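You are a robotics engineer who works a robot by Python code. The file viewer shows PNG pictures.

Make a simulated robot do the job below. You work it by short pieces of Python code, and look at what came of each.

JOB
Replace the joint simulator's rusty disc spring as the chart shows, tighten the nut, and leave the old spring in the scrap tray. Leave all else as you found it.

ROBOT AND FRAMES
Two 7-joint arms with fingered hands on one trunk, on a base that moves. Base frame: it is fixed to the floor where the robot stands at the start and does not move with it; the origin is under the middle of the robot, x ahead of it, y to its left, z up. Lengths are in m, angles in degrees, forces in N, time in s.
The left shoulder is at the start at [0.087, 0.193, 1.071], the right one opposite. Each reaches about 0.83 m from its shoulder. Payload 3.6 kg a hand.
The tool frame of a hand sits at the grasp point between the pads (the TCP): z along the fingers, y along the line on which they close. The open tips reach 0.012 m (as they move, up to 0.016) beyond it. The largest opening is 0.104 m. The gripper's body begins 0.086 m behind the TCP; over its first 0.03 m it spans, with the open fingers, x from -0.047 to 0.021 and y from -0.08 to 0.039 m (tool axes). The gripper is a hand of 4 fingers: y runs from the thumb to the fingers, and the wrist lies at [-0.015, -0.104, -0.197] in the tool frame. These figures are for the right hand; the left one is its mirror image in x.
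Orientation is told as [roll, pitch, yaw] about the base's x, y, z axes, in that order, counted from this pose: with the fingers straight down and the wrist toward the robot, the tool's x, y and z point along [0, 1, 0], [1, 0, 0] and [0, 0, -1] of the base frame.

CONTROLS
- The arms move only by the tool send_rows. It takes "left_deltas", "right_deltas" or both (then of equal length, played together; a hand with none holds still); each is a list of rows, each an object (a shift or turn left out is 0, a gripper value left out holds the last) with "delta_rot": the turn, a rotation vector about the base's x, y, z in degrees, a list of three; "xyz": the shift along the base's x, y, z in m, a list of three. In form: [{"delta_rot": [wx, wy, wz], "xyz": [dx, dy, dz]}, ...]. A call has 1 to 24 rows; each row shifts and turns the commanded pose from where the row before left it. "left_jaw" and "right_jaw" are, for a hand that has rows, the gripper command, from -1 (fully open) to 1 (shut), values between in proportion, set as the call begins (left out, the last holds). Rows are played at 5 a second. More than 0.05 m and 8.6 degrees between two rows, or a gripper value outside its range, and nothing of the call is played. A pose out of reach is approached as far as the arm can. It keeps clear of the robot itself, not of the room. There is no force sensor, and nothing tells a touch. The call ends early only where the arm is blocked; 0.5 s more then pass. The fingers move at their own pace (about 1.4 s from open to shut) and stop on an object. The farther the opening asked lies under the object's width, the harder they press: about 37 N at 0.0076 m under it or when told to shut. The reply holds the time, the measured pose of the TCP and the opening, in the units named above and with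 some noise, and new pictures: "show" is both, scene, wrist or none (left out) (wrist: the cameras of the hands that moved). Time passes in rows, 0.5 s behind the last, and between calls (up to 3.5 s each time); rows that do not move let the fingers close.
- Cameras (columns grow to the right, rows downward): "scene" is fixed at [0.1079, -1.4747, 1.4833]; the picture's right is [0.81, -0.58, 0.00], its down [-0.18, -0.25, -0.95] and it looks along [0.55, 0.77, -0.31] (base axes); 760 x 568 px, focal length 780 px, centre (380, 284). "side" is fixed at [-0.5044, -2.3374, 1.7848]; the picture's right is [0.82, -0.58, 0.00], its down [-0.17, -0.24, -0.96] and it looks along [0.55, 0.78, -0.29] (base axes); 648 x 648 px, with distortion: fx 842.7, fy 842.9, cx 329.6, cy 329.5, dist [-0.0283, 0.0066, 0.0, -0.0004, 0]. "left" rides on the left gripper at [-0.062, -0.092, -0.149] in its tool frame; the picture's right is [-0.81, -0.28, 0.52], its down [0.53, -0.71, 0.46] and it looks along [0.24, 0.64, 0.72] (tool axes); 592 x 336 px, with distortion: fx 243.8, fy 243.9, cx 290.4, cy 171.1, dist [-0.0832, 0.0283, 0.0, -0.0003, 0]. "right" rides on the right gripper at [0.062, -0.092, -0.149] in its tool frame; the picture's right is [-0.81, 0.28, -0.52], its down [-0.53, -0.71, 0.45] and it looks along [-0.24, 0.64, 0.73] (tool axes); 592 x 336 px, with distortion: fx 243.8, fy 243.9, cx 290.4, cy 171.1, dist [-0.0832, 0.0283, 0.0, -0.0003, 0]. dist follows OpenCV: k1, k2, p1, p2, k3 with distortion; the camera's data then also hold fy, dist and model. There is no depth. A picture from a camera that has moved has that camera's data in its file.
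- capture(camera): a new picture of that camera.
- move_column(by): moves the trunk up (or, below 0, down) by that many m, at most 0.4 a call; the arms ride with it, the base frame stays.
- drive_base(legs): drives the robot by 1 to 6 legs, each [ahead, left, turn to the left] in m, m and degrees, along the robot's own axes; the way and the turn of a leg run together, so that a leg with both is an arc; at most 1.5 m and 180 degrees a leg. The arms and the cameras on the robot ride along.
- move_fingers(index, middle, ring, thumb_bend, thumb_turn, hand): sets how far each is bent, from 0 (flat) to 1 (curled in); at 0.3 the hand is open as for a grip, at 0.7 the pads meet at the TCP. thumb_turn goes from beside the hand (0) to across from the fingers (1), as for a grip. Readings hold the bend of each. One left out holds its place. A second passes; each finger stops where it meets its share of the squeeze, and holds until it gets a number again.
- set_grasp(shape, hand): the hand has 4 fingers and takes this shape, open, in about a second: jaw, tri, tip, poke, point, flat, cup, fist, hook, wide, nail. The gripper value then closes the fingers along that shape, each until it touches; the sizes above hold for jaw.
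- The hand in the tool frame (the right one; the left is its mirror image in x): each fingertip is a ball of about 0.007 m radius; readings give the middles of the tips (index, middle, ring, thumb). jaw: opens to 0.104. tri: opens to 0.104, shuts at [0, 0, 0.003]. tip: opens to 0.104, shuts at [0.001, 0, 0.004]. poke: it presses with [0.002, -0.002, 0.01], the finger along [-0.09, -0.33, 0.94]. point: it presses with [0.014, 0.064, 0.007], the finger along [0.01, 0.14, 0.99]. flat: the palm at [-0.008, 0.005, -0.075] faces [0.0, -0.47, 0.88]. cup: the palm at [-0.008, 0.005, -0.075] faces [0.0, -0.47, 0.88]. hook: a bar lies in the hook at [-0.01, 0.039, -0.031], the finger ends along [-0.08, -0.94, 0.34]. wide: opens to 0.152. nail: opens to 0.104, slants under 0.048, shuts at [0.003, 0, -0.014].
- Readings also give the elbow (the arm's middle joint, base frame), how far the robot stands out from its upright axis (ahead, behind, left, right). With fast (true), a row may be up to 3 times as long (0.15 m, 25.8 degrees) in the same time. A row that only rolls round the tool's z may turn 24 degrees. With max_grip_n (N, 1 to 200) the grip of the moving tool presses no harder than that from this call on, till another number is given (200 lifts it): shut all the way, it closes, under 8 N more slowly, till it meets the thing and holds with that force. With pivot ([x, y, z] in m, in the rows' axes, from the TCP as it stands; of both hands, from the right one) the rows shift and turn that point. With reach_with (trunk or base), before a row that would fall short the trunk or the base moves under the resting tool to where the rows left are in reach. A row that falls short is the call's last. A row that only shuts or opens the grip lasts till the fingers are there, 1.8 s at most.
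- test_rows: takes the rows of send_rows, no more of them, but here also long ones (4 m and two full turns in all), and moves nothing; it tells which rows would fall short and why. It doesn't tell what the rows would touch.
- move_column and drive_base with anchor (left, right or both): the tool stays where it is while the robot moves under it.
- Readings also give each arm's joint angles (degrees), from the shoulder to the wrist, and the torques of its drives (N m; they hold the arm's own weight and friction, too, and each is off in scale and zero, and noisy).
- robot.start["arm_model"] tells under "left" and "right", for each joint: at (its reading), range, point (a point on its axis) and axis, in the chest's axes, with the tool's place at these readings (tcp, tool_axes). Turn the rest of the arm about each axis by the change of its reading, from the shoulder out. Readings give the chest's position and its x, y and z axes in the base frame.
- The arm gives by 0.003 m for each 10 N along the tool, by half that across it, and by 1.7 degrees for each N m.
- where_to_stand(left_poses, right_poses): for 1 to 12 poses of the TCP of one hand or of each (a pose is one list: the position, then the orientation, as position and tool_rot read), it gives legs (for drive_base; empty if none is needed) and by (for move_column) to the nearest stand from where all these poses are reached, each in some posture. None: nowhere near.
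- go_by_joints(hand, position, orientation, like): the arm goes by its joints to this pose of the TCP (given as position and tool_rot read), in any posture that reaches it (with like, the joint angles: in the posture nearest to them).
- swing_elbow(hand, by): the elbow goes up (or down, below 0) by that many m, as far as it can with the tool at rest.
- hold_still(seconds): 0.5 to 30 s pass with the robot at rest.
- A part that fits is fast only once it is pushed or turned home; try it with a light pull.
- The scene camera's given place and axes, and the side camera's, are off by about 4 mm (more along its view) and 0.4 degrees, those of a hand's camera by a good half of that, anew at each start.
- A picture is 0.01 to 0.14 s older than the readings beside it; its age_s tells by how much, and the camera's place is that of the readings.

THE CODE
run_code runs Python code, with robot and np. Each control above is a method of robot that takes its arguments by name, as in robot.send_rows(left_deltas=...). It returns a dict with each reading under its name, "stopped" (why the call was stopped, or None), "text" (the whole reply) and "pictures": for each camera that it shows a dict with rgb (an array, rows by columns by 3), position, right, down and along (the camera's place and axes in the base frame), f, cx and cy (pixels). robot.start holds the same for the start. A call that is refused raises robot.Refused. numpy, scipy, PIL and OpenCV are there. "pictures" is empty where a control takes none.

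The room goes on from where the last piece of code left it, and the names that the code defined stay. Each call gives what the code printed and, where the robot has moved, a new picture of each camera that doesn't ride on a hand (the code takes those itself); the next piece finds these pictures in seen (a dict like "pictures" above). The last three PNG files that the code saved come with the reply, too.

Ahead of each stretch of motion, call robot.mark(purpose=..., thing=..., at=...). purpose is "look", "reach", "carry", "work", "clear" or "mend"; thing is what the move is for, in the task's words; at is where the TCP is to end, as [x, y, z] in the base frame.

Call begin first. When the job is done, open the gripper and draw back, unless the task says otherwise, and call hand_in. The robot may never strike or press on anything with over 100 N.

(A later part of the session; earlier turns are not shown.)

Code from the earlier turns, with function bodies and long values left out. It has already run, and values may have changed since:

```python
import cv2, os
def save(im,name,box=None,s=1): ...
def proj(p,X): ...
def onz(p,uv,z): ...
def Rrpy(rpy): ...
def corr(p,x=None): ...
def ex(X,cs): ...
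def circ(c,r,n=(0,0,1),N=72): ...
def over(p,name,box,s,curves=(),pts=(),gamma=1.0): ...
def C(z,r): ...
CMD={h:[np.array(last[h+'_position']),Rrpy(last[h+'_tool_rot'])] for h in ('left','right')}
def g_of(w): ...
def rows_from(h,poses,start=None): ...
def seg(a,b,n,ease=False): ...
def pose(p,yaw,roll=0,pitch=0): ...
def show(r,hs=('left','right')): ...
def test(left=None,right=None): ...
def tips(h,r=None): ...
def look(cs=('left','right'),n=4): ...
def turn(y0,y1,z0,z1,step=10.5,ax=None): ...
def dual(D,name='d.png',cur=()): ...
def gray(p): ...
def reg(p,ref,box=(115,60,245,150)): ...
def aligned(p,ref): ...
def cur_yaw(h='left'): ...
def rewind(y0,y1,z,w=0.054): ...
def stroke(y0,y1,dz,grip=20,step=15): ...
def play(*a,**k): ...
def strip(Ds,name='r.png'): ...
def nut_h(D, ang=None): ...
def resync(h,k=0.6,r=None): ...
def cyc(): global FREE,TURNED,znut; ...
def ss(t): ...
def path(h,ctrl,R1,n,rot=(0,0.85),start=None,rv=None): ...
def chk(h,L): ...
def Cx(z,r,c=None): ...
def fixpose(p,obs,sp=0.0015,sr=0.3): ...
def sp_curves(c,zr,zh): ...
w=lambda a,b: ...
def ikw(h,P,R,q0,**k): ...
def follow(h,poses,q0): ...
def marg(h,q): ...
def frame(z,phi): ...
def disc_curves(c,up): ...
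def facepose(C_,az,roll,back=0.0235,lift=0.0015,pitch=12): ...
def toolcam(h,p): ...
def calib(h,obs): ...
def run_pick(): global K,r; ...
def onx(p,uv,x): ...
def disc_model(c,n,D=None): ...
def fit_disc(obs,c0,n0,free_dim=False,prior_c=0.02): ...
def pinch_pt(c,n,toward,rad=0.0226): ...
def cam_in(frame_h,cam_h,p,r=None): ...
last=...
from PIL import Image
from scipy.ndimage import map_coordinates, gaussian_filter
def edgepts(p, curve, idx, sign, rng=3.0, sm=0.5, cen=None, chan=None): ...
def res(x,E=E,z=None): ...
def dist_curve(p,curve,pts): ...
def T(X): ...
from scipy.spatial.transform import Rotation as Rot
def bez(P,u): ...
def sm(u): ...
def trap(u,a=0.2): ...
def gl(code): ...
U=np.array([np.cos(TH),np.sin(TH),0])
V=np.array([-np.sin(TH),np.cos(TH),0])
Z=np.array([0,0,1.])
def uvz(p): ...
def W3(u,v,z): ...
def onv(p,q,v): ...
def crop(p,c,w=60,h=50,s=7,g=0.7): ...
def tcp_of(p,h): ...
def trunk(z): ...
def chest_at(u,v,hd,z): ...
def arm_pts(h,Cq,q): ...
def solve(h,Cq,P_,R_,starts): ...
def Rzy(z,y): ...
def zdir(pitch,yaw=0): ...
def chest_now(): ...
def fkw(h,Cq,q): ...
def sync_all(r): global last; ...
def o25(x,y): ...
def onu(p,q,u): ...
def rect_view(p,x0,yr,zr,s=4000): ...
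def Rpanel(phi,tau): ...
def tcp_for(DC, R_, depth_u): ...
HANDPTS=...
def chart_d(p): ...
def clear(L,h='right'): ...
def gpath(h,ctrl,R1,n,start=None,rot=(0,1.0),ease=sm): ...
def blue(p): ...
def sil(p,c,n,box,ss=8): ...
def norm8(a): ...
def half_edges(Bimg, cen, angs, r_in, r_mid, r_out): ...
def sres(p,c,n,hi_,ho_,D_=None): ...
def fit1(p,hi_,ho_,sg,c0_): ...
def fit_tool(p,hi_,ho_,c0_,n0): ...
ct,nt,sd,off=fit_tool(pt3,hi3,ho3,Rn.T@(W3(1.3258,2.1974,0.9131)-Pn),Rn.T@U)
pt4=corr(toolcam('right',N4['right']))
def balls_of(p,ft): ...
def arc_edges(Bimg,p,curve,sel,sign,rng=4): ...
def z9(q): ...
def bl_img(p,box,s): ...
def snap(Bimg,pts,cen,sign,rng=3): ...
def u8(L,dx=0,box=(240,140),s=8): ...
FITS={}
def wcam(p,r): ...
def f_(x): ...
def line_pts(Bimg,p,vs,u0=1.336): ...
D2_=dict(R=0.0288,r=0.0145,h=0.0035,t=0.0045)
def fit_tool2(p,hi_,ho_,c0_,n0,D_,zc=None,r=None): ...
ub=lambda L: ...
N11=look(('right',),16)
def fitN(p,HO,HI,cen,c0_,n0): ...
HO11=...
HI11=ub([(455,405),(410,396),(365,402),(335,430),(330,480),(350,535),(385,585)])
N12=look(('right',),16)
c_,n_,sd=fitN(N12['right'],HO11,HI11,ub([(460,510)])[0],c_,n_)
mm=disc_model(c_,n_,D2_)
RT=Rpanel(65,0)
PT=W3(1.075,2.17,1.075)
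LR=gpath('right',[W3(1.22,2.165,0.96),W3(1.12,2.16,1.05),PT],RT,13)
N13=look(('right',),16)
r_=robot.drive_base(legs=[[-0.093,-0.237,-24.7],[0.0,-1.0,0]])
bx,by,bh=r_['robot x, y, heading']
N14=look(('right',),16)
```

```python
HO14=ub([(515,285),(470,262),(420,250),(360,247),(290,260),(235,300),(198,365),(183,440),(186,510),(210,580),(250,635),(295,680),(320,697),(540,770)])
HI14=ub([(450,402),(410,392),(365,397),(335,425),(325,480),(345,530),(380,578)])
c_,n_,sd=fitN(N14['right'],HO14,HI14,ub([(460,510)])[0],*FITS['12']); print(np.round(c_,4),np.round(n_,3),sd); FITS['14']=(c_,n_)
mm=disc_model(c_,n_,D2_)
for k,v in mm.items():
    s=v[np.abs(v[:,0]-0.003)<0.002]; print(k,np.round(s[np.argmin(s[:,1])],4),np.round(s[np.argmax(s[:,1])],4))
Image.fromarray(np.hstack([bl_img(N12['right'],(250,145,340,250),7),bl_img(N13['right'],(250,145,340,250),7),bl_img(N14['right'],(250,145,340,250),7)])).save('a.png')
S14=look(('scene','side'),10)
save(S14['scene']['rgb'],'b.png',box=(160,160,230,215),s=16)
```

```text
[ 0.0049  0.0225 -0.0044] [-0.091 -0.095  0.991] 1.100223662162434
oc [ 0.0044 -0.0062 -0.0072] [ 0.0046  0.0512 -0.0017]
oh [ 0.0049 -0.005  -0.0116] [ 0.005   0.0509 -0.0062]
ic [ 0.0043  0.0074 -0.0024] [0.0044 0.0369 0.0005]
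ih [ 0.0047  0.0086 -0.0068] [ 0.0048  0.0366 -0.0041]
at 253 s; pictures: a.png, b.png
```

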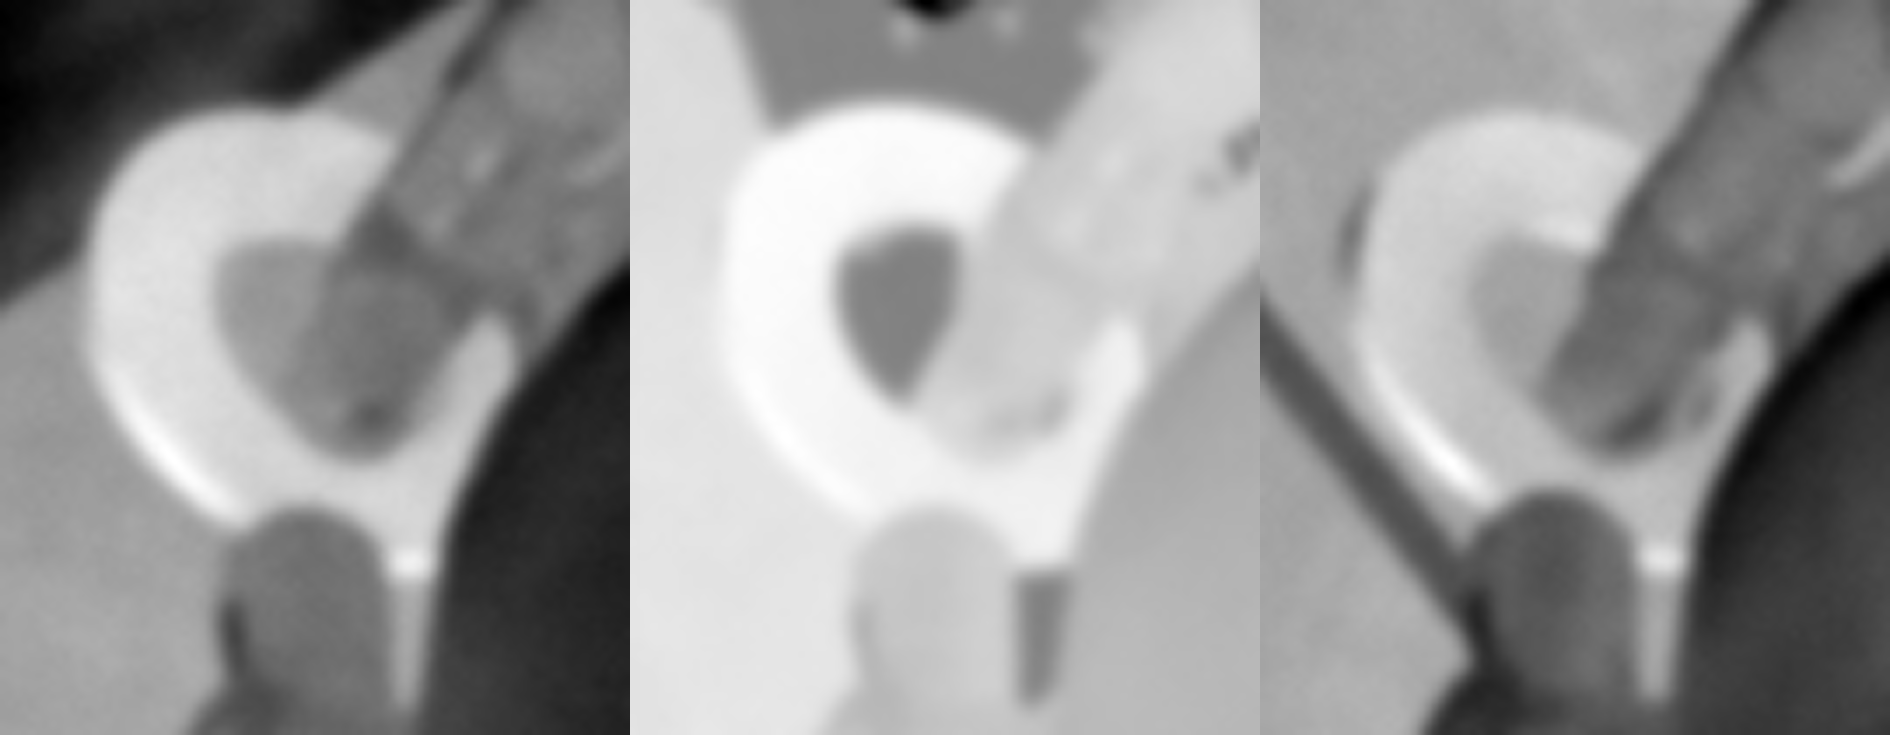

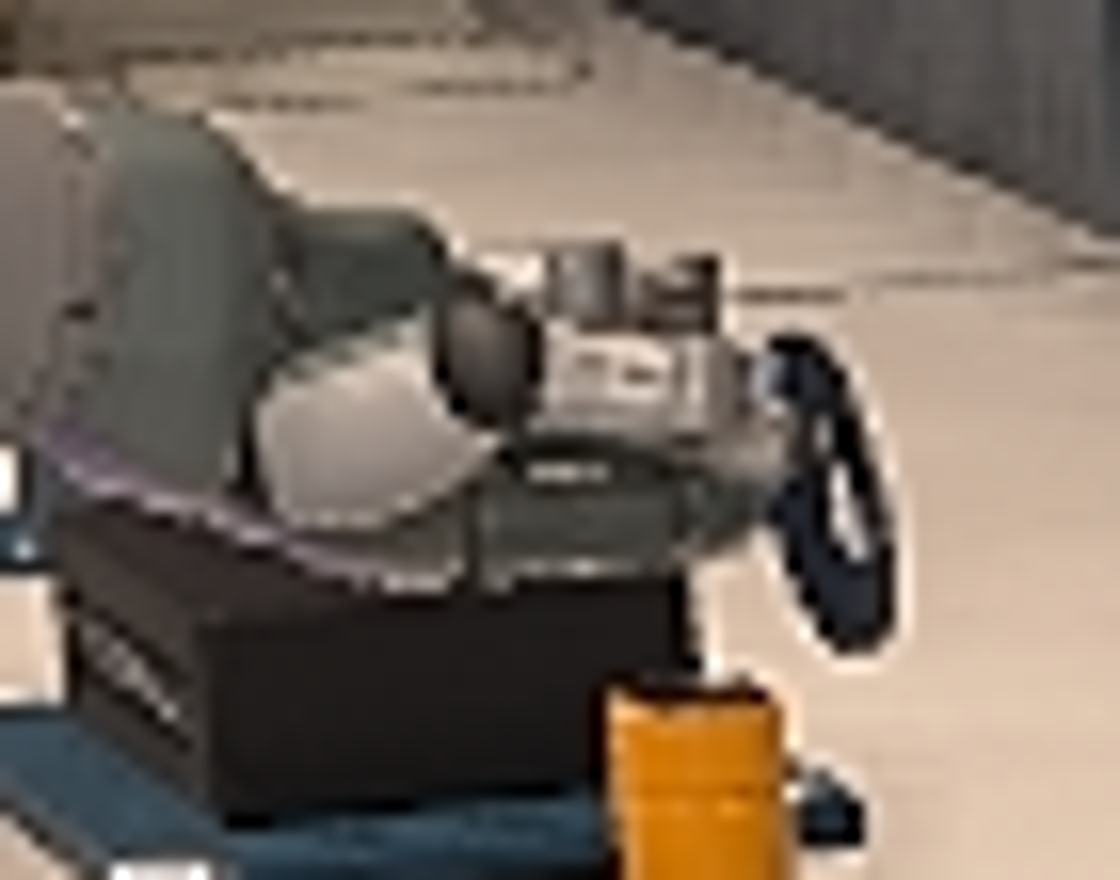

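```python
cs=corr(S14['scene'])
for nm,q in dict(dark=(171.5,231),orange=(204.5,221),plate1=(168,217),plate2=(214,211)).items(): print(nm,np.round(uvz(onz(cs,q,0.88)),3))
Pr_=np.array(last['right_position']); Rr_=Rrpy(last['right_tool_rot'])
cD=np.array([0.005,0.0205,-0.008]); nD=np.array([-0.12,-0.10,0.988]); nD/=np.linalg.norm(nD)
cv_=[v@Rr_.T+Pr_ for v in disc_model(cD,nD).values()]
fw=np.array(last['right_fingertips'])@Rr_.T+Pr_
over(S14['scene'],'a.png',(185,170,225,208),24,curves=cv_+balls_of(cs,fw[[0,3]]))
def az(a): a=np.radians(a); return np.cos(a)*U+np.sin(a)*V
AZL=-78; ALP=17
HC=W3(0.95,0.845,0.952)
# right: disc level (convex side down), its +x toward the left hand
Rz0=Rzy(-Z,az(AZL+90))
Rfix=Rot.align_vectors([[0,0,1]],[nD])[0].as_matrix()
RH=Rz0@Rfix; PH=HC-RH@cD; print('disc normal',RH@nD)
def face(C_,azl,alp=17,r=0.0228,back=0.0):
    d=az(azl); R_=Rzy(np.cos(np.radians(alp))*d-np.sin(np.radians(alp))*Z,-Z)
    return [C_-(r+back)*d+0.0005*Z-R_@np.array([0,-0.002,0.003]),R_]
FL=face(HC,AZL,ALP); FL0=face(HC,AZL,ALP,back=0.035)
Cn=chest_now(); q_l=np.array(last['left_joint angles']); q_r=np.array(last['right_joint angles']); print(q_l,q_r)
stl=[[120,60,-90,110,a,b,c] for a in (-100,0,100) for b in (-60,60) for c in (-100,0,100)]
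for mg,q in solve('left',Cn,*FL,stl)[:12]: print('L',round(mg),np.round(q),np.round([uvz(x) for x in fkw('left',Cn,q)[2][[3,5]]],2).tolist())
for mg,q in solve('right',Cn,PH,RH,[q_r,[120,50,-70,110,-100,90,-100],[120,50,-70,110,70,-90,50]]): print('R',round(mg),np.round(q),np.round([uvz(x) for x in fkw('right',Cn,q)[2][[3,5]]],2).tolist())
print(np.degrees(Rot.from_matrix(RH@CMD['right'][1].T).as_rotvec()),np.degrees(Rot.from_matrix(FL[1]@CMD['left'][1].T).as_rotvec()))
```

```text
dark [0.853 1.008 0.88 ]
orange [0.985 1.093 0.88 ]
plate1 [0.891 1.214 0.88 ]
plate2 [1.058 1.229 0.88 ]
disc normal [-0.  0. -1.]
[ 149.5   88.3 -100.4  129.6   93.4  -73.6   21.5] [  -1.7   58.2   24.4  136.  -146.3   36.4  101.6]
L 39 [  99.   16.  -89.   90. -102.   51.   -3.] [[0.8, 1.29, 1.13], [0.9, 1.02, 1.11]]
L 39 [104.  16. -95.  90. -99.  46.  -2.] [[0.8, 1.29, 1.15], [0.9, 1.02, 1.11]]
L 39 [107.  16. -99.  90. -96.  43.  -2.] [[0.81, 1.29, 1.17], [0.9, 1.02, 1.11]]
L 39 [ 109.   16. -102.   90.  -94.   41.   -1.] [[0.81, 1.29, 1.18], [0.9, 1.02, 1.11]]
L 38 [ 113.   15. -106.   90.  -91.   37.   -1.] [[0.81, 1.28, 1.19], [0.9, 1.02, 1.11]]
L 23 [ 126.    9. -124.   90.  -73.   22.   -5.] [[0.81, 1.26, 1.26], [0.9, 1.02, 1.11]]
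L 7 [ 136.   -0. -140.   90.  -27.   11.  -39.] [[0.8, 1.21, 1.3], [0.9, 1.02, 1.11]]
L 6 [ 136.   -1. -141.   90.  -21.   10.  -43.] [[0.79, 1.21, 1.31], [0.9, 1.02, 1.11]]
L 5 [ 77.  10. -58.  90.  59. -74. 167.] [[0.76, 1.26, 1.03], [0.9, 1.02, 1.11]]
L 4 [ 78.  11. -61.  90.  60. -72. 168.] [[0.76, 1.27, 1.04], [0.9, 1.02, 1.11]]
L 4 [ 79.  11. -61.  90.  61. -72. 168.] [[0.76, 1.27, 1.04], [0.9, 1.02, 1.11]]
L 4 [ 136.   -1. -141.   90.  160.  -10.  136.] [[0.79, 1.21, 1.31], [0.9, 1.02, 1.11]]
R 25 [  93.   68.  -82.  119. -130.   48. -129.] [[0.61, 0.58, 1.16], [0.82, 0.77, 1.12]]
R 25 [ 90.  68. -78. 119.  50. -49.  50.] [[0.61, 0.58, 1.15], [0.82, 0.77, 1.12]]
R 4 [  44.    4.   12.  119. -157.  100.  168.] [[0.61, 0.83, 0.93], [0.82, 0.77, 1.12]]
[ 99.84424007  29.63408365 -53.65205635] [-46.16645997  75.03549728 105.70174841]
at 253 s; pictures: a.png
```

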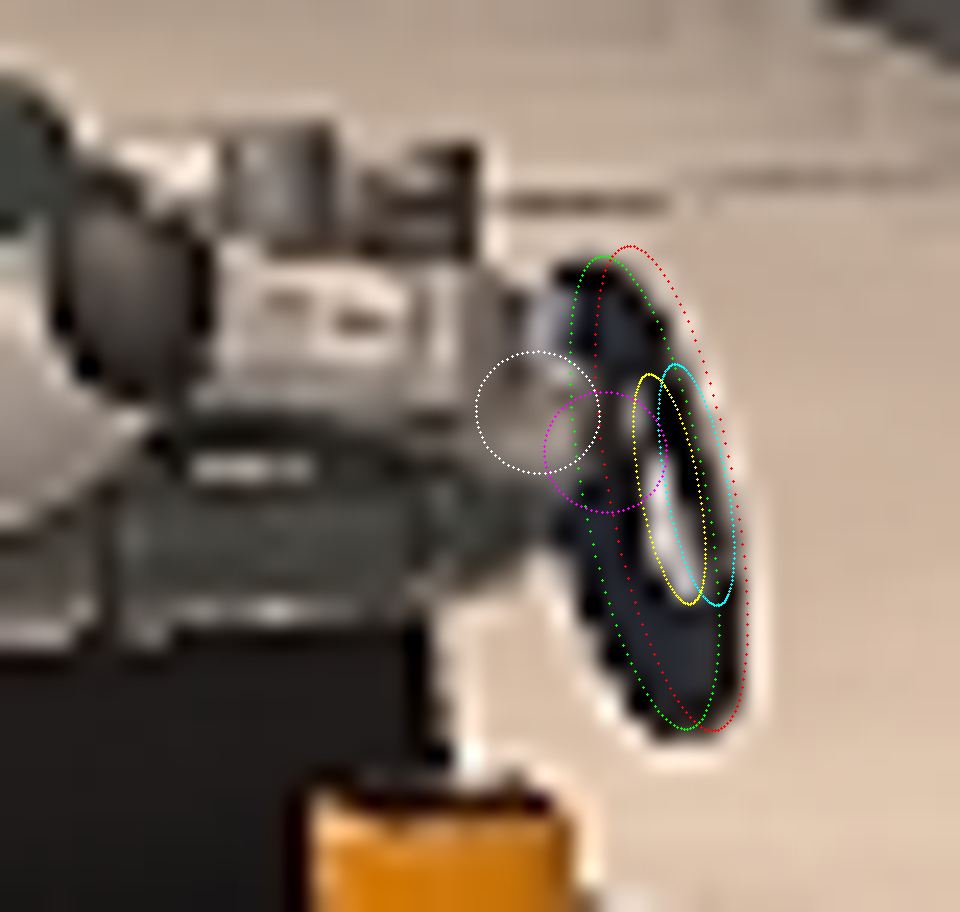

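```python
cD=np.array([0.005,0.019,-0.0105]); nD=np.array([-0.14,-0.15,0.978]); nD/=np.linalg.norm(nD)
Rfix=Rot.align_vectors([[0,0,1]],[nD])[0].as_matrix()
def plan_ho(AZL,HC):
    RH=Rzy(-Z,az(AZL+90))@Rfix; PH=HC-RH@cD
    s=CMD['right']; rv=Rot.from_matrix(RH@s[1].T).as_rotvec(); LR=[]
    for i in range(1,25):
        e=sm(i/20); p_=bez([s[0],np.array([s[0][0]+0.02,s[0][1]+0.03,0.965]),PH+[0,-0.02,0.0],PH],e)
        LR.append([p_,Rot.from_rotvec(rv*trap((i-7)/17,0.2)).as_matrix()@s[1]])
    return LR,RH,PH
for AZL in (-30,-45,-60):
    LR,RH,PH=plan_ho(AZL,HC); print('AZL',AZL); chk('right',LR)
    q=q_r.copy(); qs=[]
    for p_,R_ in LR:
        o=solve('right',Cn,p_,R_,[q])
        if o: q=o[0][1]; qs.append((round(o[0][0]),np.round(q).tolist(),np.round(uvz(fkw('right',Cn,q)[2][3]),2).tolist()))
        else: qs.append(None)
    for z_ in qs[5::6]: print('  ',z_)
    print('  ',robot.test_rows(right_deltas=rows_from('right',LR))['text'][:260].replace('\n',' | '))
    for mg,q in solve('left',Cn,*face(HC,AZL),[[104,16,-95,90,-99,46,-2],[104,16,-95,90,81,-46,160]]): print('   L',round(mg),np.round(q),np.round([uvz(x) for x in fkw('left',Cn,q)[2][[3,5]]],2).tolist())
```

```text
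AZL -30
max step 0.0184 7.57 24
   (5, [5.0, 50.0, 10.0, 133.0, -159.0, 35.0, 101.0], [0.44, 0.62, 1.01])
   (10, [24.0, 31.0, -3.0, 130.0, -154.0, 63.0, 102.0], [0.51, 0.7, 0.94])
   (22, [46.0, 24.0, -1.0, 112.0, -131.0, 93.0, 123.0], [0.62, 0.73, 0.96])
   (11, [57.0, 20.0, 6.0, 89.0, -117.0, 104.0, 134.0], [0.66, 0.74, 0.98])
   every row is in reach | right fingertips at the last pose, as now bent (base frame): [[1.048, 0.707, 0.954], [1.052, 0.681, 0.993], [1.063, 0.667, 0.997], [1.034, 0.688, 0.953]]
   L 25 [ 100.    2.  -95.   98. -139.   75.   75.] [[0.8, 1.21, 1.13], [0.78, 0.92, 1.11]]
AZL -45
max step 0.0185 7.8 24
   (5, [5.0, 50.0, 10.0, 133.0, -159.0, 35.0, 101.0], [0.44, 0.62, 1.01])
   (6, [23.0, 25.0, -1.0, 131.0, -158.0, 63.0, 101.0], [0.5, 0.73, 0.93])
   (21, [42.0, 14.0, 5.0, 118.0, -143.0, 94.0, 126.0], [0.6, 0.78, 0.93])
   (9, [52.0, 10.0, 16.0, 100.0, -132.0, 106.0, 141.0], [0.65, 0.79, 0.95])
   every row is in reach | right fingertips at the last pose, as now bent (base frame): [[1.046, 0.708, 0.954], [1.043, 0.682, 0.993], [1.05, 0.666, 0.997], [1.028, 0.694, 0.953]]
   L 31 [ 103.    9.  -96.  100. -133.   63.   59.] [[0.8, 1.25, 1.14], [0.81, 0.96, 1.11]]
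AZL -60
max step 0.0186 8.14 24
   (5, [5.0, 50.0, 10.0, 133.0, -159.0, 35.0, 101.0], [0.44, 0.62, 1.01])
   None
   (11, [39.0, 11.0, 4.0, 123.0, -153.0, 91.0, 134.0], [0.59, 0.79, 0.92])
   (12, [47.0, 5.0, 17.0, 110.0, -143.0, 103.0, 151.0], [0.63, 0.82, 0.94])
   every row is in reach | right fingertips at the last pose, as now bent (base frame): [[1.045, 0.71, 0.954], [1.035, 0.685, 0.993], [1.038, 0.668, 0.997], [1.023, 0.701, 0.953]]
   L 37 [ 105.   14.  -97.   98. -121.   51.   36.] [[0.8, 1.28, 1.15], [0.84, 1.0, 1.11]]
   L 4 [ 53. -10. -35.  98.  20. -93. 168.] [[0.66, 1.16, 0.96], [0.84, 1.0, 1.11]]
at 253 s; pictures: scene, side
```

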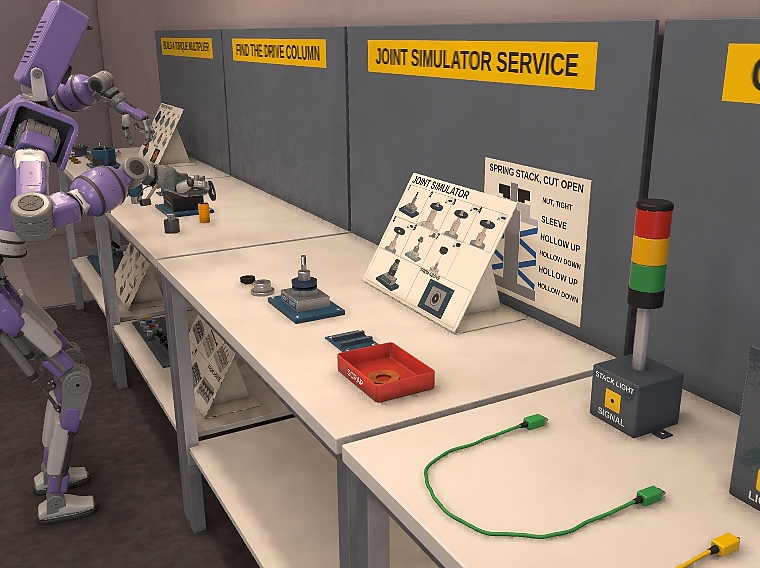

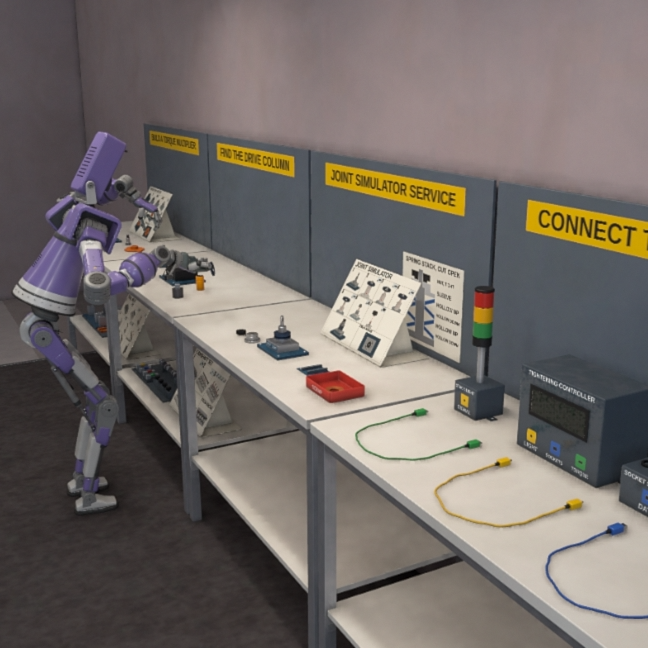

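```python
AZL=-45
LR,RH,PH=plan_ho(AZL,HC)
FL=face(HC,AZL); FL0=face(HC,AZL,back=0.035)
qT=solve('left',Cn,*FL0,[[103,9,-96,100,-133,63,59]])[0][1]; print(np.round(qT))
s=CMD['left']; LL=[]
for i in range(1,25):
    u=trap(i/22,0.1); p_,R_,pts=fkw('left',Cn,q_l+(qT-q_l)*u)
    e=sm(i/24); pp=bez([s[0],W3(0.93,1.15,1.14),FL0[0]-0.05*az(AZL)+0.05*Z,FL0[0]],e)
    LL.append([pp,R_ if i<22 else FL0[1]])
chk('left',LL)
mir=np.array([-1,1,1])
HP2={k:v for k,v in HANDPTS.items()}; HP2['pip']=([0,0.043,-0.035],0.02)
for (p_,R_),(p2,R2) in list(zip(LL,LR))[1::2]:
    lowl=min((p_+R_@(np.array(c)*mir))[2]-r for c,r in HP2.values()); lowr=min((p2+R2@np.array(c))[2]-r for c,r in HANDPTS.values())
    dmin=min(np.linalg.norm(p_+R_@(np.array(c)*mir)-p2-R2@np.array(c2))-r-r2 for c,r in HP2.values() for c2,r2 in HANDPTS.values())
    print(np.round(uvz(p_),3),np.round(uvz(R_[:,2]),2),'low',round(lowl,3),'| R',np.round(uvz(p2),3),np.round(uvz(R2[:,2]),2),'low',round(lowr,3),'gap',round(dmin,3))
test(left=LL,right=LR);
```

```text
[ 102.   13.  -97.  109. -136.   65.   63.]
max step 0.0349 12.85 24
[0.845 1.31  1.13 ] [ 0.17  0.06 -0.98] low 1.133 | R [0.909 0.683 1.065] [ 0.89 -0.45  0.  ] low 1.019 gap 0.509
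[0.858 1.282 1.13 ] [ 0.52  0.14 -0.84] low 1.117 | R [0.913 0.692 1.042] [ 0.89 -0.45  0.  ] low 0.997 gap 0.47
[0.872 1.237 1.125] [ 0.79  0.09 -0.61] low 1.1 | R [0.918 0.709 1.014] [ 0.89 -0.45  0.  ] low 0.969 gap 0.411
[0.884 1.181 1.112] [ 0.92 -0.1  -0.37] low 1.044 | R [0.924 0.732 0.987] [ 0.89 -0.46 -0.02] low 0.943 gap 0.336
[0.891 1.117 1.091] [ 0.91 -0.36 -0.2 ] low 1.006 | R [0.931 0.76  0.965] [ 0.86 -0.48 -0.16] low 0.937 gap 0.252
[0.894 1.054 1.063] [ 0.78 -0.61 -0.16] low 0.995 | R [0.936 0.787 0.951] [ 0.78 -0.48 -0.39] low 0.941 gap 0.174
[0.894 0.996 1.033] [ 0.62 -0.75 -0.22] low 1.006 | R [0.939 0.808 0.942] [ 0.66 -0.43 -0.61] low 0.939 gap 0.112
[0.894 0.95  1.004] [ 0.52 -0.79 -0.32] low 0.971 | R [0.94  0.822 0.939] [ 0.52 -0.33 -0.79] low 0.941 gap 0.065
[0.896 0.918 0.98 ] [ 0.52 -0.76 -0.39] low 0.94 | R [0.94  0.829 0.938] [ 0.36 -0.19 -0.91] low 0.944 gap 0.039
[0.9   0.899 0.964] [ 0.62 -0.7  -0.35] low 0.917 | R [0.94  0.831 0.938] [ 0.19 -0.02 -0.98] low 0.942 gap 0.031
[0.905 0.891 0.955] [ 0.68 -0.68 -0.29] low 0.904 | R [0.94  0.831 0.938] [ 0.05  0.15 -0.99] low 0.941 gap 0.046
[0.907 0.888 0.951] [ 0.68 -0.68 -0.29] low 0.901 | R [0.94  0.831 0.938] [ 0.01  0.21 -0.98] low 0.941 gap 0.05
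left hand would fall short: row 4, 5, 6, 7, 8, 9, 10, 11, 12, 13, 14, 15, 16, 17 (row 4: joint 4 at its end (1 is at the shoulder); short by 0.02 m and 13.0 degrees; another posture of the arm reaches the last pose; with reach_with the robot looks for a place from which the rows are in reach)
left fingertips at the last pose, as now bent (base frame): [[1.021, 0.771, 0.929], [1.007, 0.76, 0.929], [0.965, 0.789, 0.974], [1.021, 0.756, 0.973]]
right fingertips at the last pose, as now bent (base frame): [[1.046, 0.708, 0.954], [1.043, 0.682, 0.993], [1.05, 0.666, 0.997], [1.028, 0.694, 0.953]]
at 253 s; pictures: scene, side
```

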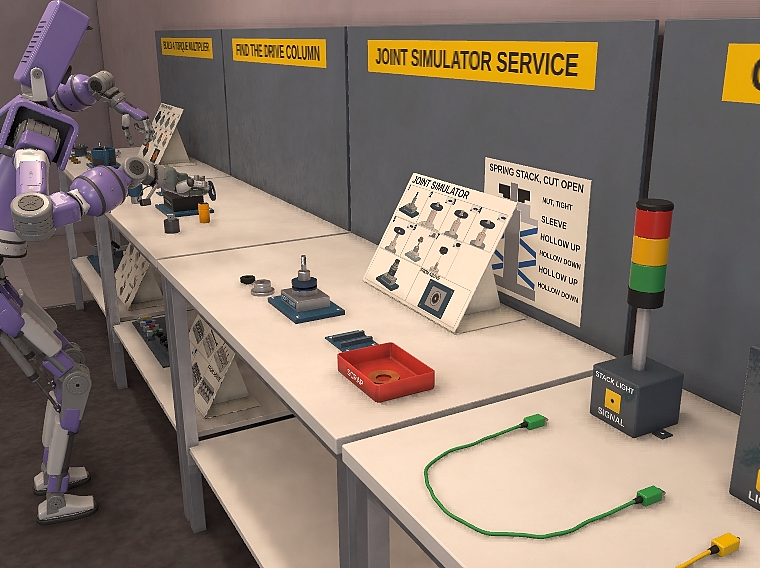

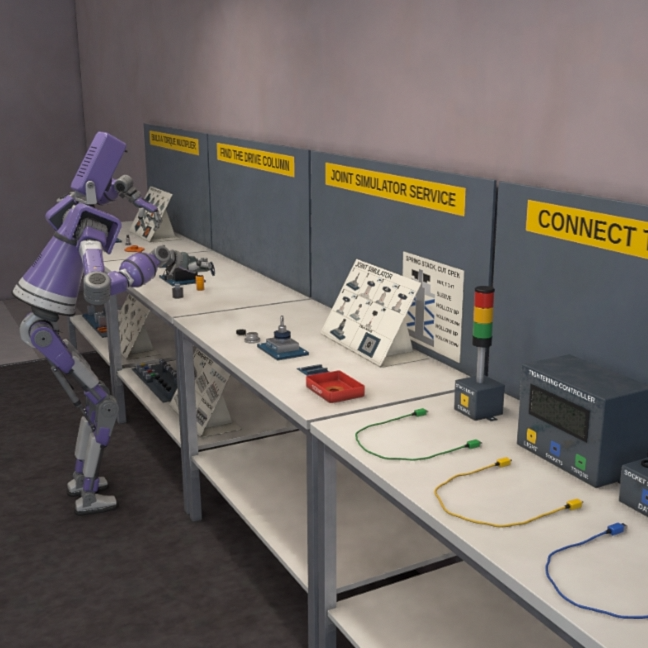

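```python
o=solve('left',Cn,*FL0,[[103,9,-96,100,47,-63,-121]]); qT=o[0][1]; print(o[0][0],np.round(qT))
s=CMD['left']; rvl=Rot.from_matrix(FL0[1]@s[1].T).as_rotvec(); print(np.degrees(rvl),np.degrees(np.linalg.norm(rvl)))
LL=[]
for i in range(1,25):
    e=sm(i/24); pp=bez([s[0],W3(0.97,1.25,1.14),W3(0.95,1.05,1.12),FL0[0]-0.05*az(AZL)+0.05*Z,FL0[0]],e)
    LL.append([pp,Rot.from_rotvec(rvl*trap(i/23,0.1)).as_matrix()@s[1]])
sR=CMD['right']; rvr=Rot.from_matrix(RH@sR[1].T).as_rotvec(); LR=[]
for i in range(1,25):
    e=sm(i/18); p_=bez([sR[0],np.array([sR[0][0]+0.02,sR[0][1]+0.03,0.965]),PH+[0,-0.02,0.0],PH],e)
    LR.append([p_,Rot.from_rotvec(rvr*trap((i-5)/17,0.2)).as_matrix()@sR[1]])
chk('left',LL); chk('right',LR)
q=q_l.copy()
for k,((p_,R_),(p2,R2)) in enumerate(zip(LL,LR)):
    o=solve('left',Cn,p_,R_,[q]); q=o[0][1] if o else q
    if k%2==0: continue
    lowl=min((p_+R_@(np.array(c)*mir))[2]-r for c,r in HP2.values()); lowr=min((p2+R2@np.array(c))[2]-r for c,r in HANDPTS.values())
    dmin=min(np.linalg.norm(p_+R_@(np.array(c)*mir)-p2-R2@np.array(c2))-r-r2 for c,r in HP2.values() for c2,r2 in HANDPTS.values())
    ds=min(np.linalg.norm((uvz(p_+R_@(np.array(c)*mir))-[0.853,1.008,0.92]))-r-0.032 for c,r in HP2.values())
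    print(np.round(uvz(p_),3),'low',round(lowl,3),'sock',round(ds,3),'| R low',round(lowr,3),'gap',round(dmin,3),(round(o[0][0]),np.round(q).tolist()) if o else None)
test(left=LL,right=LR);
```

```text
34.808908414539104 [ 102.   13.  -97.  109.   44.  -65. -117.]
[-73.41315629  65.86433132 130.42936901] 163.52193111760465
max step 0.0369 7.9 24
max step 0.0205 7.8 24
[0.85  1.314 1.131] low 1.138 sock 0.333 | R low 1.017 gap 0.52 (16, [149.0, 86.0, -101.0, 128.0, 93.0, -73.0, 29.0])
[0.874 1.296 1.132] low 1.137 sock 0.327 | R low 0.991 gap 0.51 (21, [148.0, 80.0, -102.0, 123.0, 93.0, -72.0, 45.0])
[0.901 1.26  1.131] low 1.134 sock 0.306 | R low 0.961 gap 0.467 (24, [146.0, 73.0, -103.0, 119.0, 93.0, -70.0, 63.0])
[0.921 1.208 1.125] low 1.122 sock 0.266 | R low 0.948 gap 0.391 (27, [143.0, 65.0, -104.0, 117.0, 92.0, -67.0, 85.0])
[0.929 1.144 1.11 ] low 1.099 sock 0.22 | R low 0.946 gap 0.3 (26, [141.0, 56.0, -105.0, 118.0, 88.0, -63.0, 111.0])
[0.926 1.075 1.085] low 1.066 sock 0.167 | R low 0.941 gap 0.212 (24, [137.0, 46.0, -106.0, 120.0, 82.0, -60.0, 139.0])
[0.915 1.011 1.054] low 1.025 sock 0.106 | R low 0.941 gap 0.137 (4, [132.0, 36.0, -106.0, 120.0, 74.0, -59.0, 168.0])
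[0.904 0.96  1.02 ] low 0.983 sock 0.048 | R low 0.944 gap 0.079 (4, [80.0, 20.0, -57.0, 119.0, 46.0, -97.0, 168.0])
[0.899 0.923 0.99 ] low 0.947 sock 0.017 | R low 0.942 gap 0.054 (4, [61.0, 3.0, -46.0, 116.0, 24.0, -104.0, 168.0])
[0.9   0.902 0.968] low 0.92 sock 0.011 | R low 0.941 gap 0.054 (4, [47.0, -10.0, -39.0, 113.0, 8.0, -102.0, 168.0])
[0.904 0.891 0.956] low 0.905 sock 0.012 | R low 0.941 gap 0.053 None
[0.907 0.888 0.951] low 0.901 sock 0.013 | R low 0.941 gap 0.05 None
every row is in reach
left fingertips at the last pose, as now bent (base frame): [[1.021, 0.771, 0.93], [1.007, 0.76, 0.93], [0.965, 0.789, 0.975], [1.021, 0.756, 0.973]]
right fingertips at the last pose, as now bent (base frame): [[1.046, 0.708, 0.954], [1.043, 0.682, 0.993], [1.05, 0.666, 0.997], [1.028, 0.694, 0.953]]
at 253 s; pictures: scene, side
```

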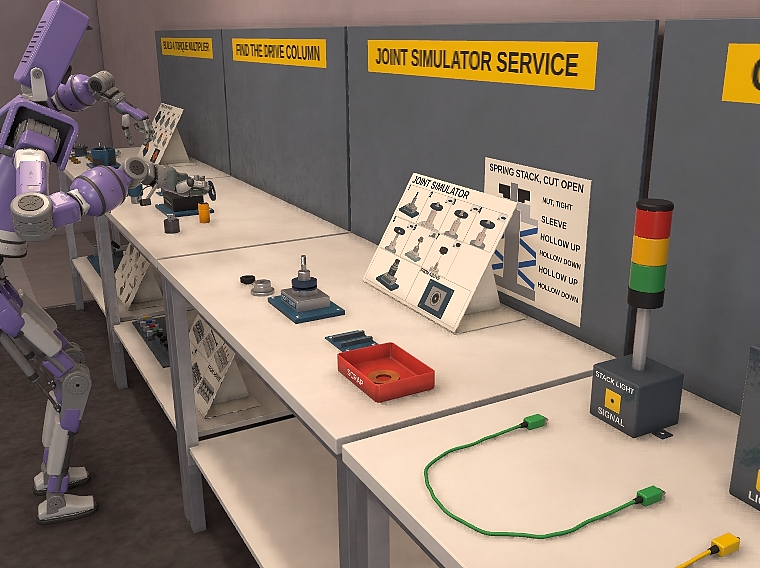

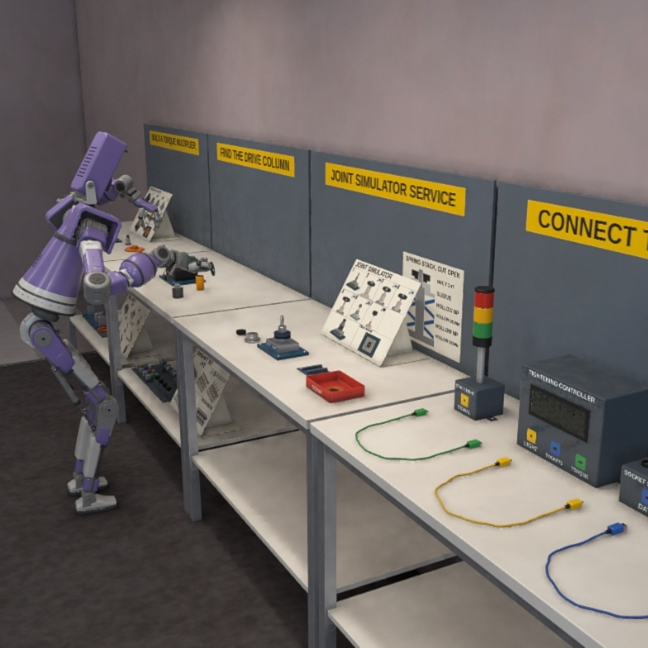

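```python
HC=W3(0.965,0.828,0.957)
RH=Rzy(-Z,az(AZL+90))@Rfix; PH=HC-RH@cD
FL=face(HC,AZL); FL0=face(HC,AZL,back=0.035)
qT=solve('left',Cn,*FL0,[qT])[0][1]
Rs=[fkw('left',Cn,q_l+(qT-q_l)*u)[1] for u in np.linspace(0,1,101)]
cum=np.r_[0,np.cumsum([np.degrees(np.linalg.norm(Rot.from_matrix(b_@a_.T).as_rotvec())) for a_,b_ in zip(Rs,Rs[1:])])]; print(cum[-1])
LL=[]
for i in range(1,25):
    e=sm(i/24); pp=bez([s[0],W3(0.95,1.27,1.14),W3(0.97,1.08,1.12),FL0[0]-0.04*az(AZL)+0.06*Z,FL0[0]],e)
    u=np.interp(trap(i/24,0.06)*cum[-1],cum,np.linspace(0,1,101)); R_=fkw('left',Cn,q_l+(qT-q_l)*u)[1]
    LL.append([pp,R_ if i<24 else FL0[1]])
LR=[]
for i in range(1,25):
    e=sm(i/18); p_=bez([sR[0],np.array([sR[0][0]+0.02,sR[0][1]+0.03,0.97]),PH+[0,-0.02,0.0],PH],e)
    LR.append([p_,Rot.from_rotvec(rvr*trap((i-5)/17,0.2)).as_matrix()@sR[1]])
chk('left',LL); chk('right',LR)
q=q_l.copy()
for k,((p_,R_),(p2,R2)) in enumerate(zip(LL,LR)):
    o=solve('left',Cn,p_,R_,[q]); q=o[0][1] if o else q
    if k%2==0: continue
    lowl=min((p_+R_@(np.array(c)*mir))[2]-r for c,r in HP2.values()); lowr=min((p2+R2@np.array(c))[2]-r for c,r in HANDPTS.values())
    dmin=min(np.linalg.norm(p_+R_@(np.array(c)*mir)-p2-R2@np.array(c2))-r-r2 for c,r in HP2.values() for c2,r2 in HANDPTS.values())
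    ds=min(np.linalg.norm((uvz(p_+R_@(np.array(c)*mir))-[0.853,1.008,0.92]))-r-0.032 for c,r in HP2.values())
    print(np.round(uvz(p_),3),'low',round(lowl,3),'sock',round(ds,3),'| R low',round(lowr,3),'gap',round(dmin,3),(round(o[0][0]),np.round(q).tolist()) if o else None)
test(left=LL,right=LR);
```

```text
199.3862987123129
max step 0.0394 8.84 24
max step 0.0193 7.8 24
[0.849 1.316 1.131] low 1.137 sock 0.321 | R low 1.018 gap 0.505 (15, [150.0, 84.0, -100.0, 129.0, 92.0, -75.0, 15.0])
[0.87  1.301 1.132] low 1.135 sock 0.298 | R low 0.993 gap 0.471 (16, [149.0, 76.0, -101.0, 128.0, 90.0, -75.0, 4.0])
[0.896 1.271 1.131] low 1.13 sock 0.267 | R low 0.964 gap 0.42 (19, [147.0, 66.0, -102.0, 125.0, 87.0, -74.0, -6.0])
[0.918 1.222 1.125] low 1.116 sock 0.225 | R low 0.952 gap 0.346 (21, [145.0, 55.0, -103.0, 123.0, 84.0, -72.0, -14.0])
[0.932 1.158 1.112] low 1.094 sock 0.173 | R low 0.951 gap 0.257 (24, [143.0, 42.0, -104.0, 120.0, 80.0, -71.0, -21.0])
[0.935 1.084 1.09 ] low 1.063 sock 0.122 | R low 0.946 gap 0.171 (27, [140.0, 29.0, -105.0, 117.0, 77.0, -69.0, -27.0])
[0.929 1.013 1.06 ] low 1.026 sock 0.083 | R low 0.946 gap 0.094 (31, [137.0, 16.0, -107.0, 113.0, 73.0, -68.0, -35.0])
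[0.922 0.952 1.028] low 0.988 sock 0.068 | R low 0.949 gap 0.061 (29, [134.0, 6.0, -110.0, 108.0, 69.0, -64.0, -45.0])
[0.916 0.909 0.999] low 0.954 sock 0.067 | R low 0.947 gap 0.067 (23, [132.0, 0.0, -113.0, 105.0, 65.0, -60.0, -57.0])
[0.916 0.884 0.975] low 0.928 sock 0.059 | R low 0.946 gap 0.057 (21, [130.0, -2.0, -117.0, 104.0, 61.0, -53.0, -71.0])
[0.92  0.874 0.961] low 0.911 sock 0.041 | R low 0.946 gap 0.052 (21, [130.0, -2.0, -122.0, 104.0, 56.0, -45.0, -85.0])
[0.922 0.871 0.956] low 0.906 sock 0.032 | R low 0.946 gap 0.05 (22, [131.0, -0.0, -125.0, 104.0, 53.0, -39.0, -93.0])
every row is in reach
left fingertips at the last pose, as now bent (base frame): [[1.034, 0.753, 0.934], [1.019, 0.742, 0.934], [0.978, 0.77, 0.979], [1.034, 0.738, 0.978]]
right fingertips at the last pose, as now bent (base frame): [[1.059, 0.689, 0.959], [1.056, 0.663, 0.998], [1.063, 0.647, 1.002], [1.041, 0.675, 0.958]]
at 253 s; pictures: scene, side
```

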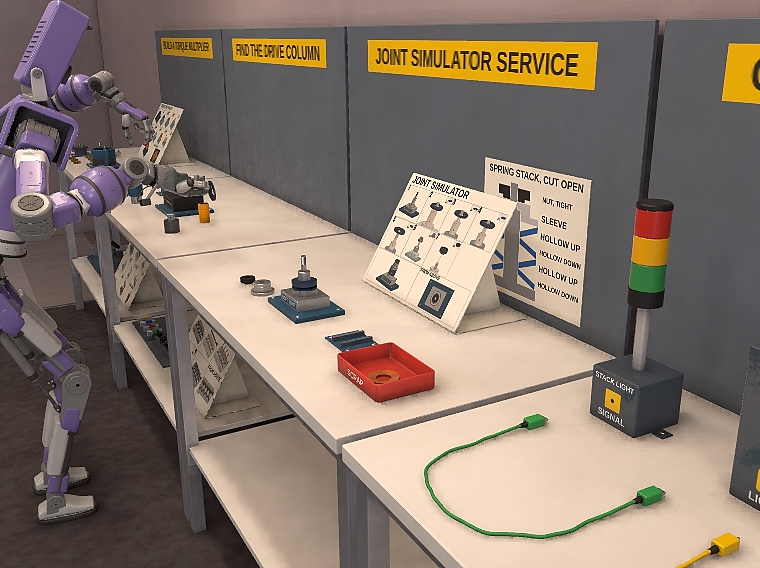

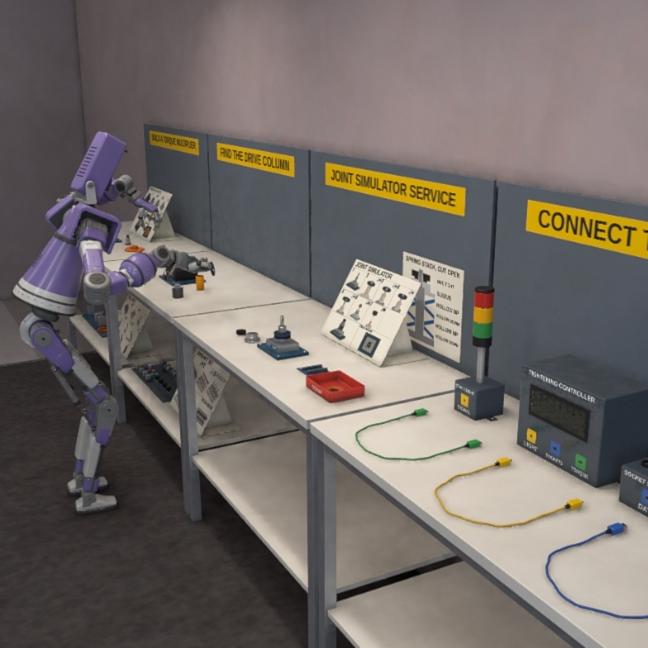

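```python
for i in range(1,24):
    u=np.interp(trap(i/24,0.02)*cum[-1],cum,np.linspace(0,1,101)); LL[i-1][1]=fkw('left',Cn,q_l+(qT-q_l)*u)[1]
chk('left',LL)
robot.mark(purpose='mend',thing='new disc spring',at=[float(v) for v in FL0[0]])
play(left=LL,right=LR,lj=g_of(0.025))
Q1=look(('left','right'),12); rq1=last
pR=corr(toolcam('right',Q1['right'])); pLr=cam_in('right','left',Q1['left'])
cv_=list(disc_model(cD,nD).values())
over(toolcam('right',Q1['right']),'a.png',(200,120,350,270),7,curves=cv_,gamma=0.6)
uv=proj(pLr,cD[None])[0]; bxl=(int(uv[0])-60,int(uv[1])-55,int(uv[0])+70,int(uv[1])+55); print(bxl)
over(pLr,'b.png',bxl,8,curves=cv_+balls_of(pLr,np.array(last['right_fingertips'])[[0,3]]),gamma=0.6)
```

```text
max step 0.0394 8.48 24
t 258.6 stopped None
left [1.0277, 0.7458, 0.9562] [-0.2, 72.9, 127.3] w 0.0255 | err mm [ 0.2  2.2 -0.3] deg [ 0.1  0.  -0. ]
   tips [[-0.0094, 0.0186, 0.0038], [0.0087, 0.0191, 0.0038], [0.0253, -0.0074, -0.055], [0.0001, -0.0193, 0.0037]] bend [0.6, 0.6, 0.95, 0.59, 1.0]
   q [124.0, 4.4, -117.7, 103.9, 53.0, -46.2, -101.9] tau [12.93, 0.25, 6.86, 0.23, -0.45, -0.1, -0.01] elb [0.96, 1.1161, 1.249]
right [1.0538, 0.6841, 0.9428] [8.2, -8.4, 36.9] w 0.0076 | err mm [ 0.6  2.2 -0.4] deg [-0.1  0.2  0. ]
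   tips [[0.004, 0.0102, -0.0122], [-0.0087, -0.0021, -0.0569], [-0.0246, -0.0044, -0.0637], [0.003, -0.0132, -0.0151]] bend [0.74, 1.0, 1.0, 0.5, 1.0]
   q [53.5, 22.3, 6.2, 94.6, -121.0, 96.6, 145.9] tau [14.13, 5.05, 1.79, 5.92, 0.79, -0.44, -0.05] elb [0.7367, 0.6389, 0.9758]
(274, 202, 404, 312)
at 259 s; pictures: scene, side, a.png, b.png
```

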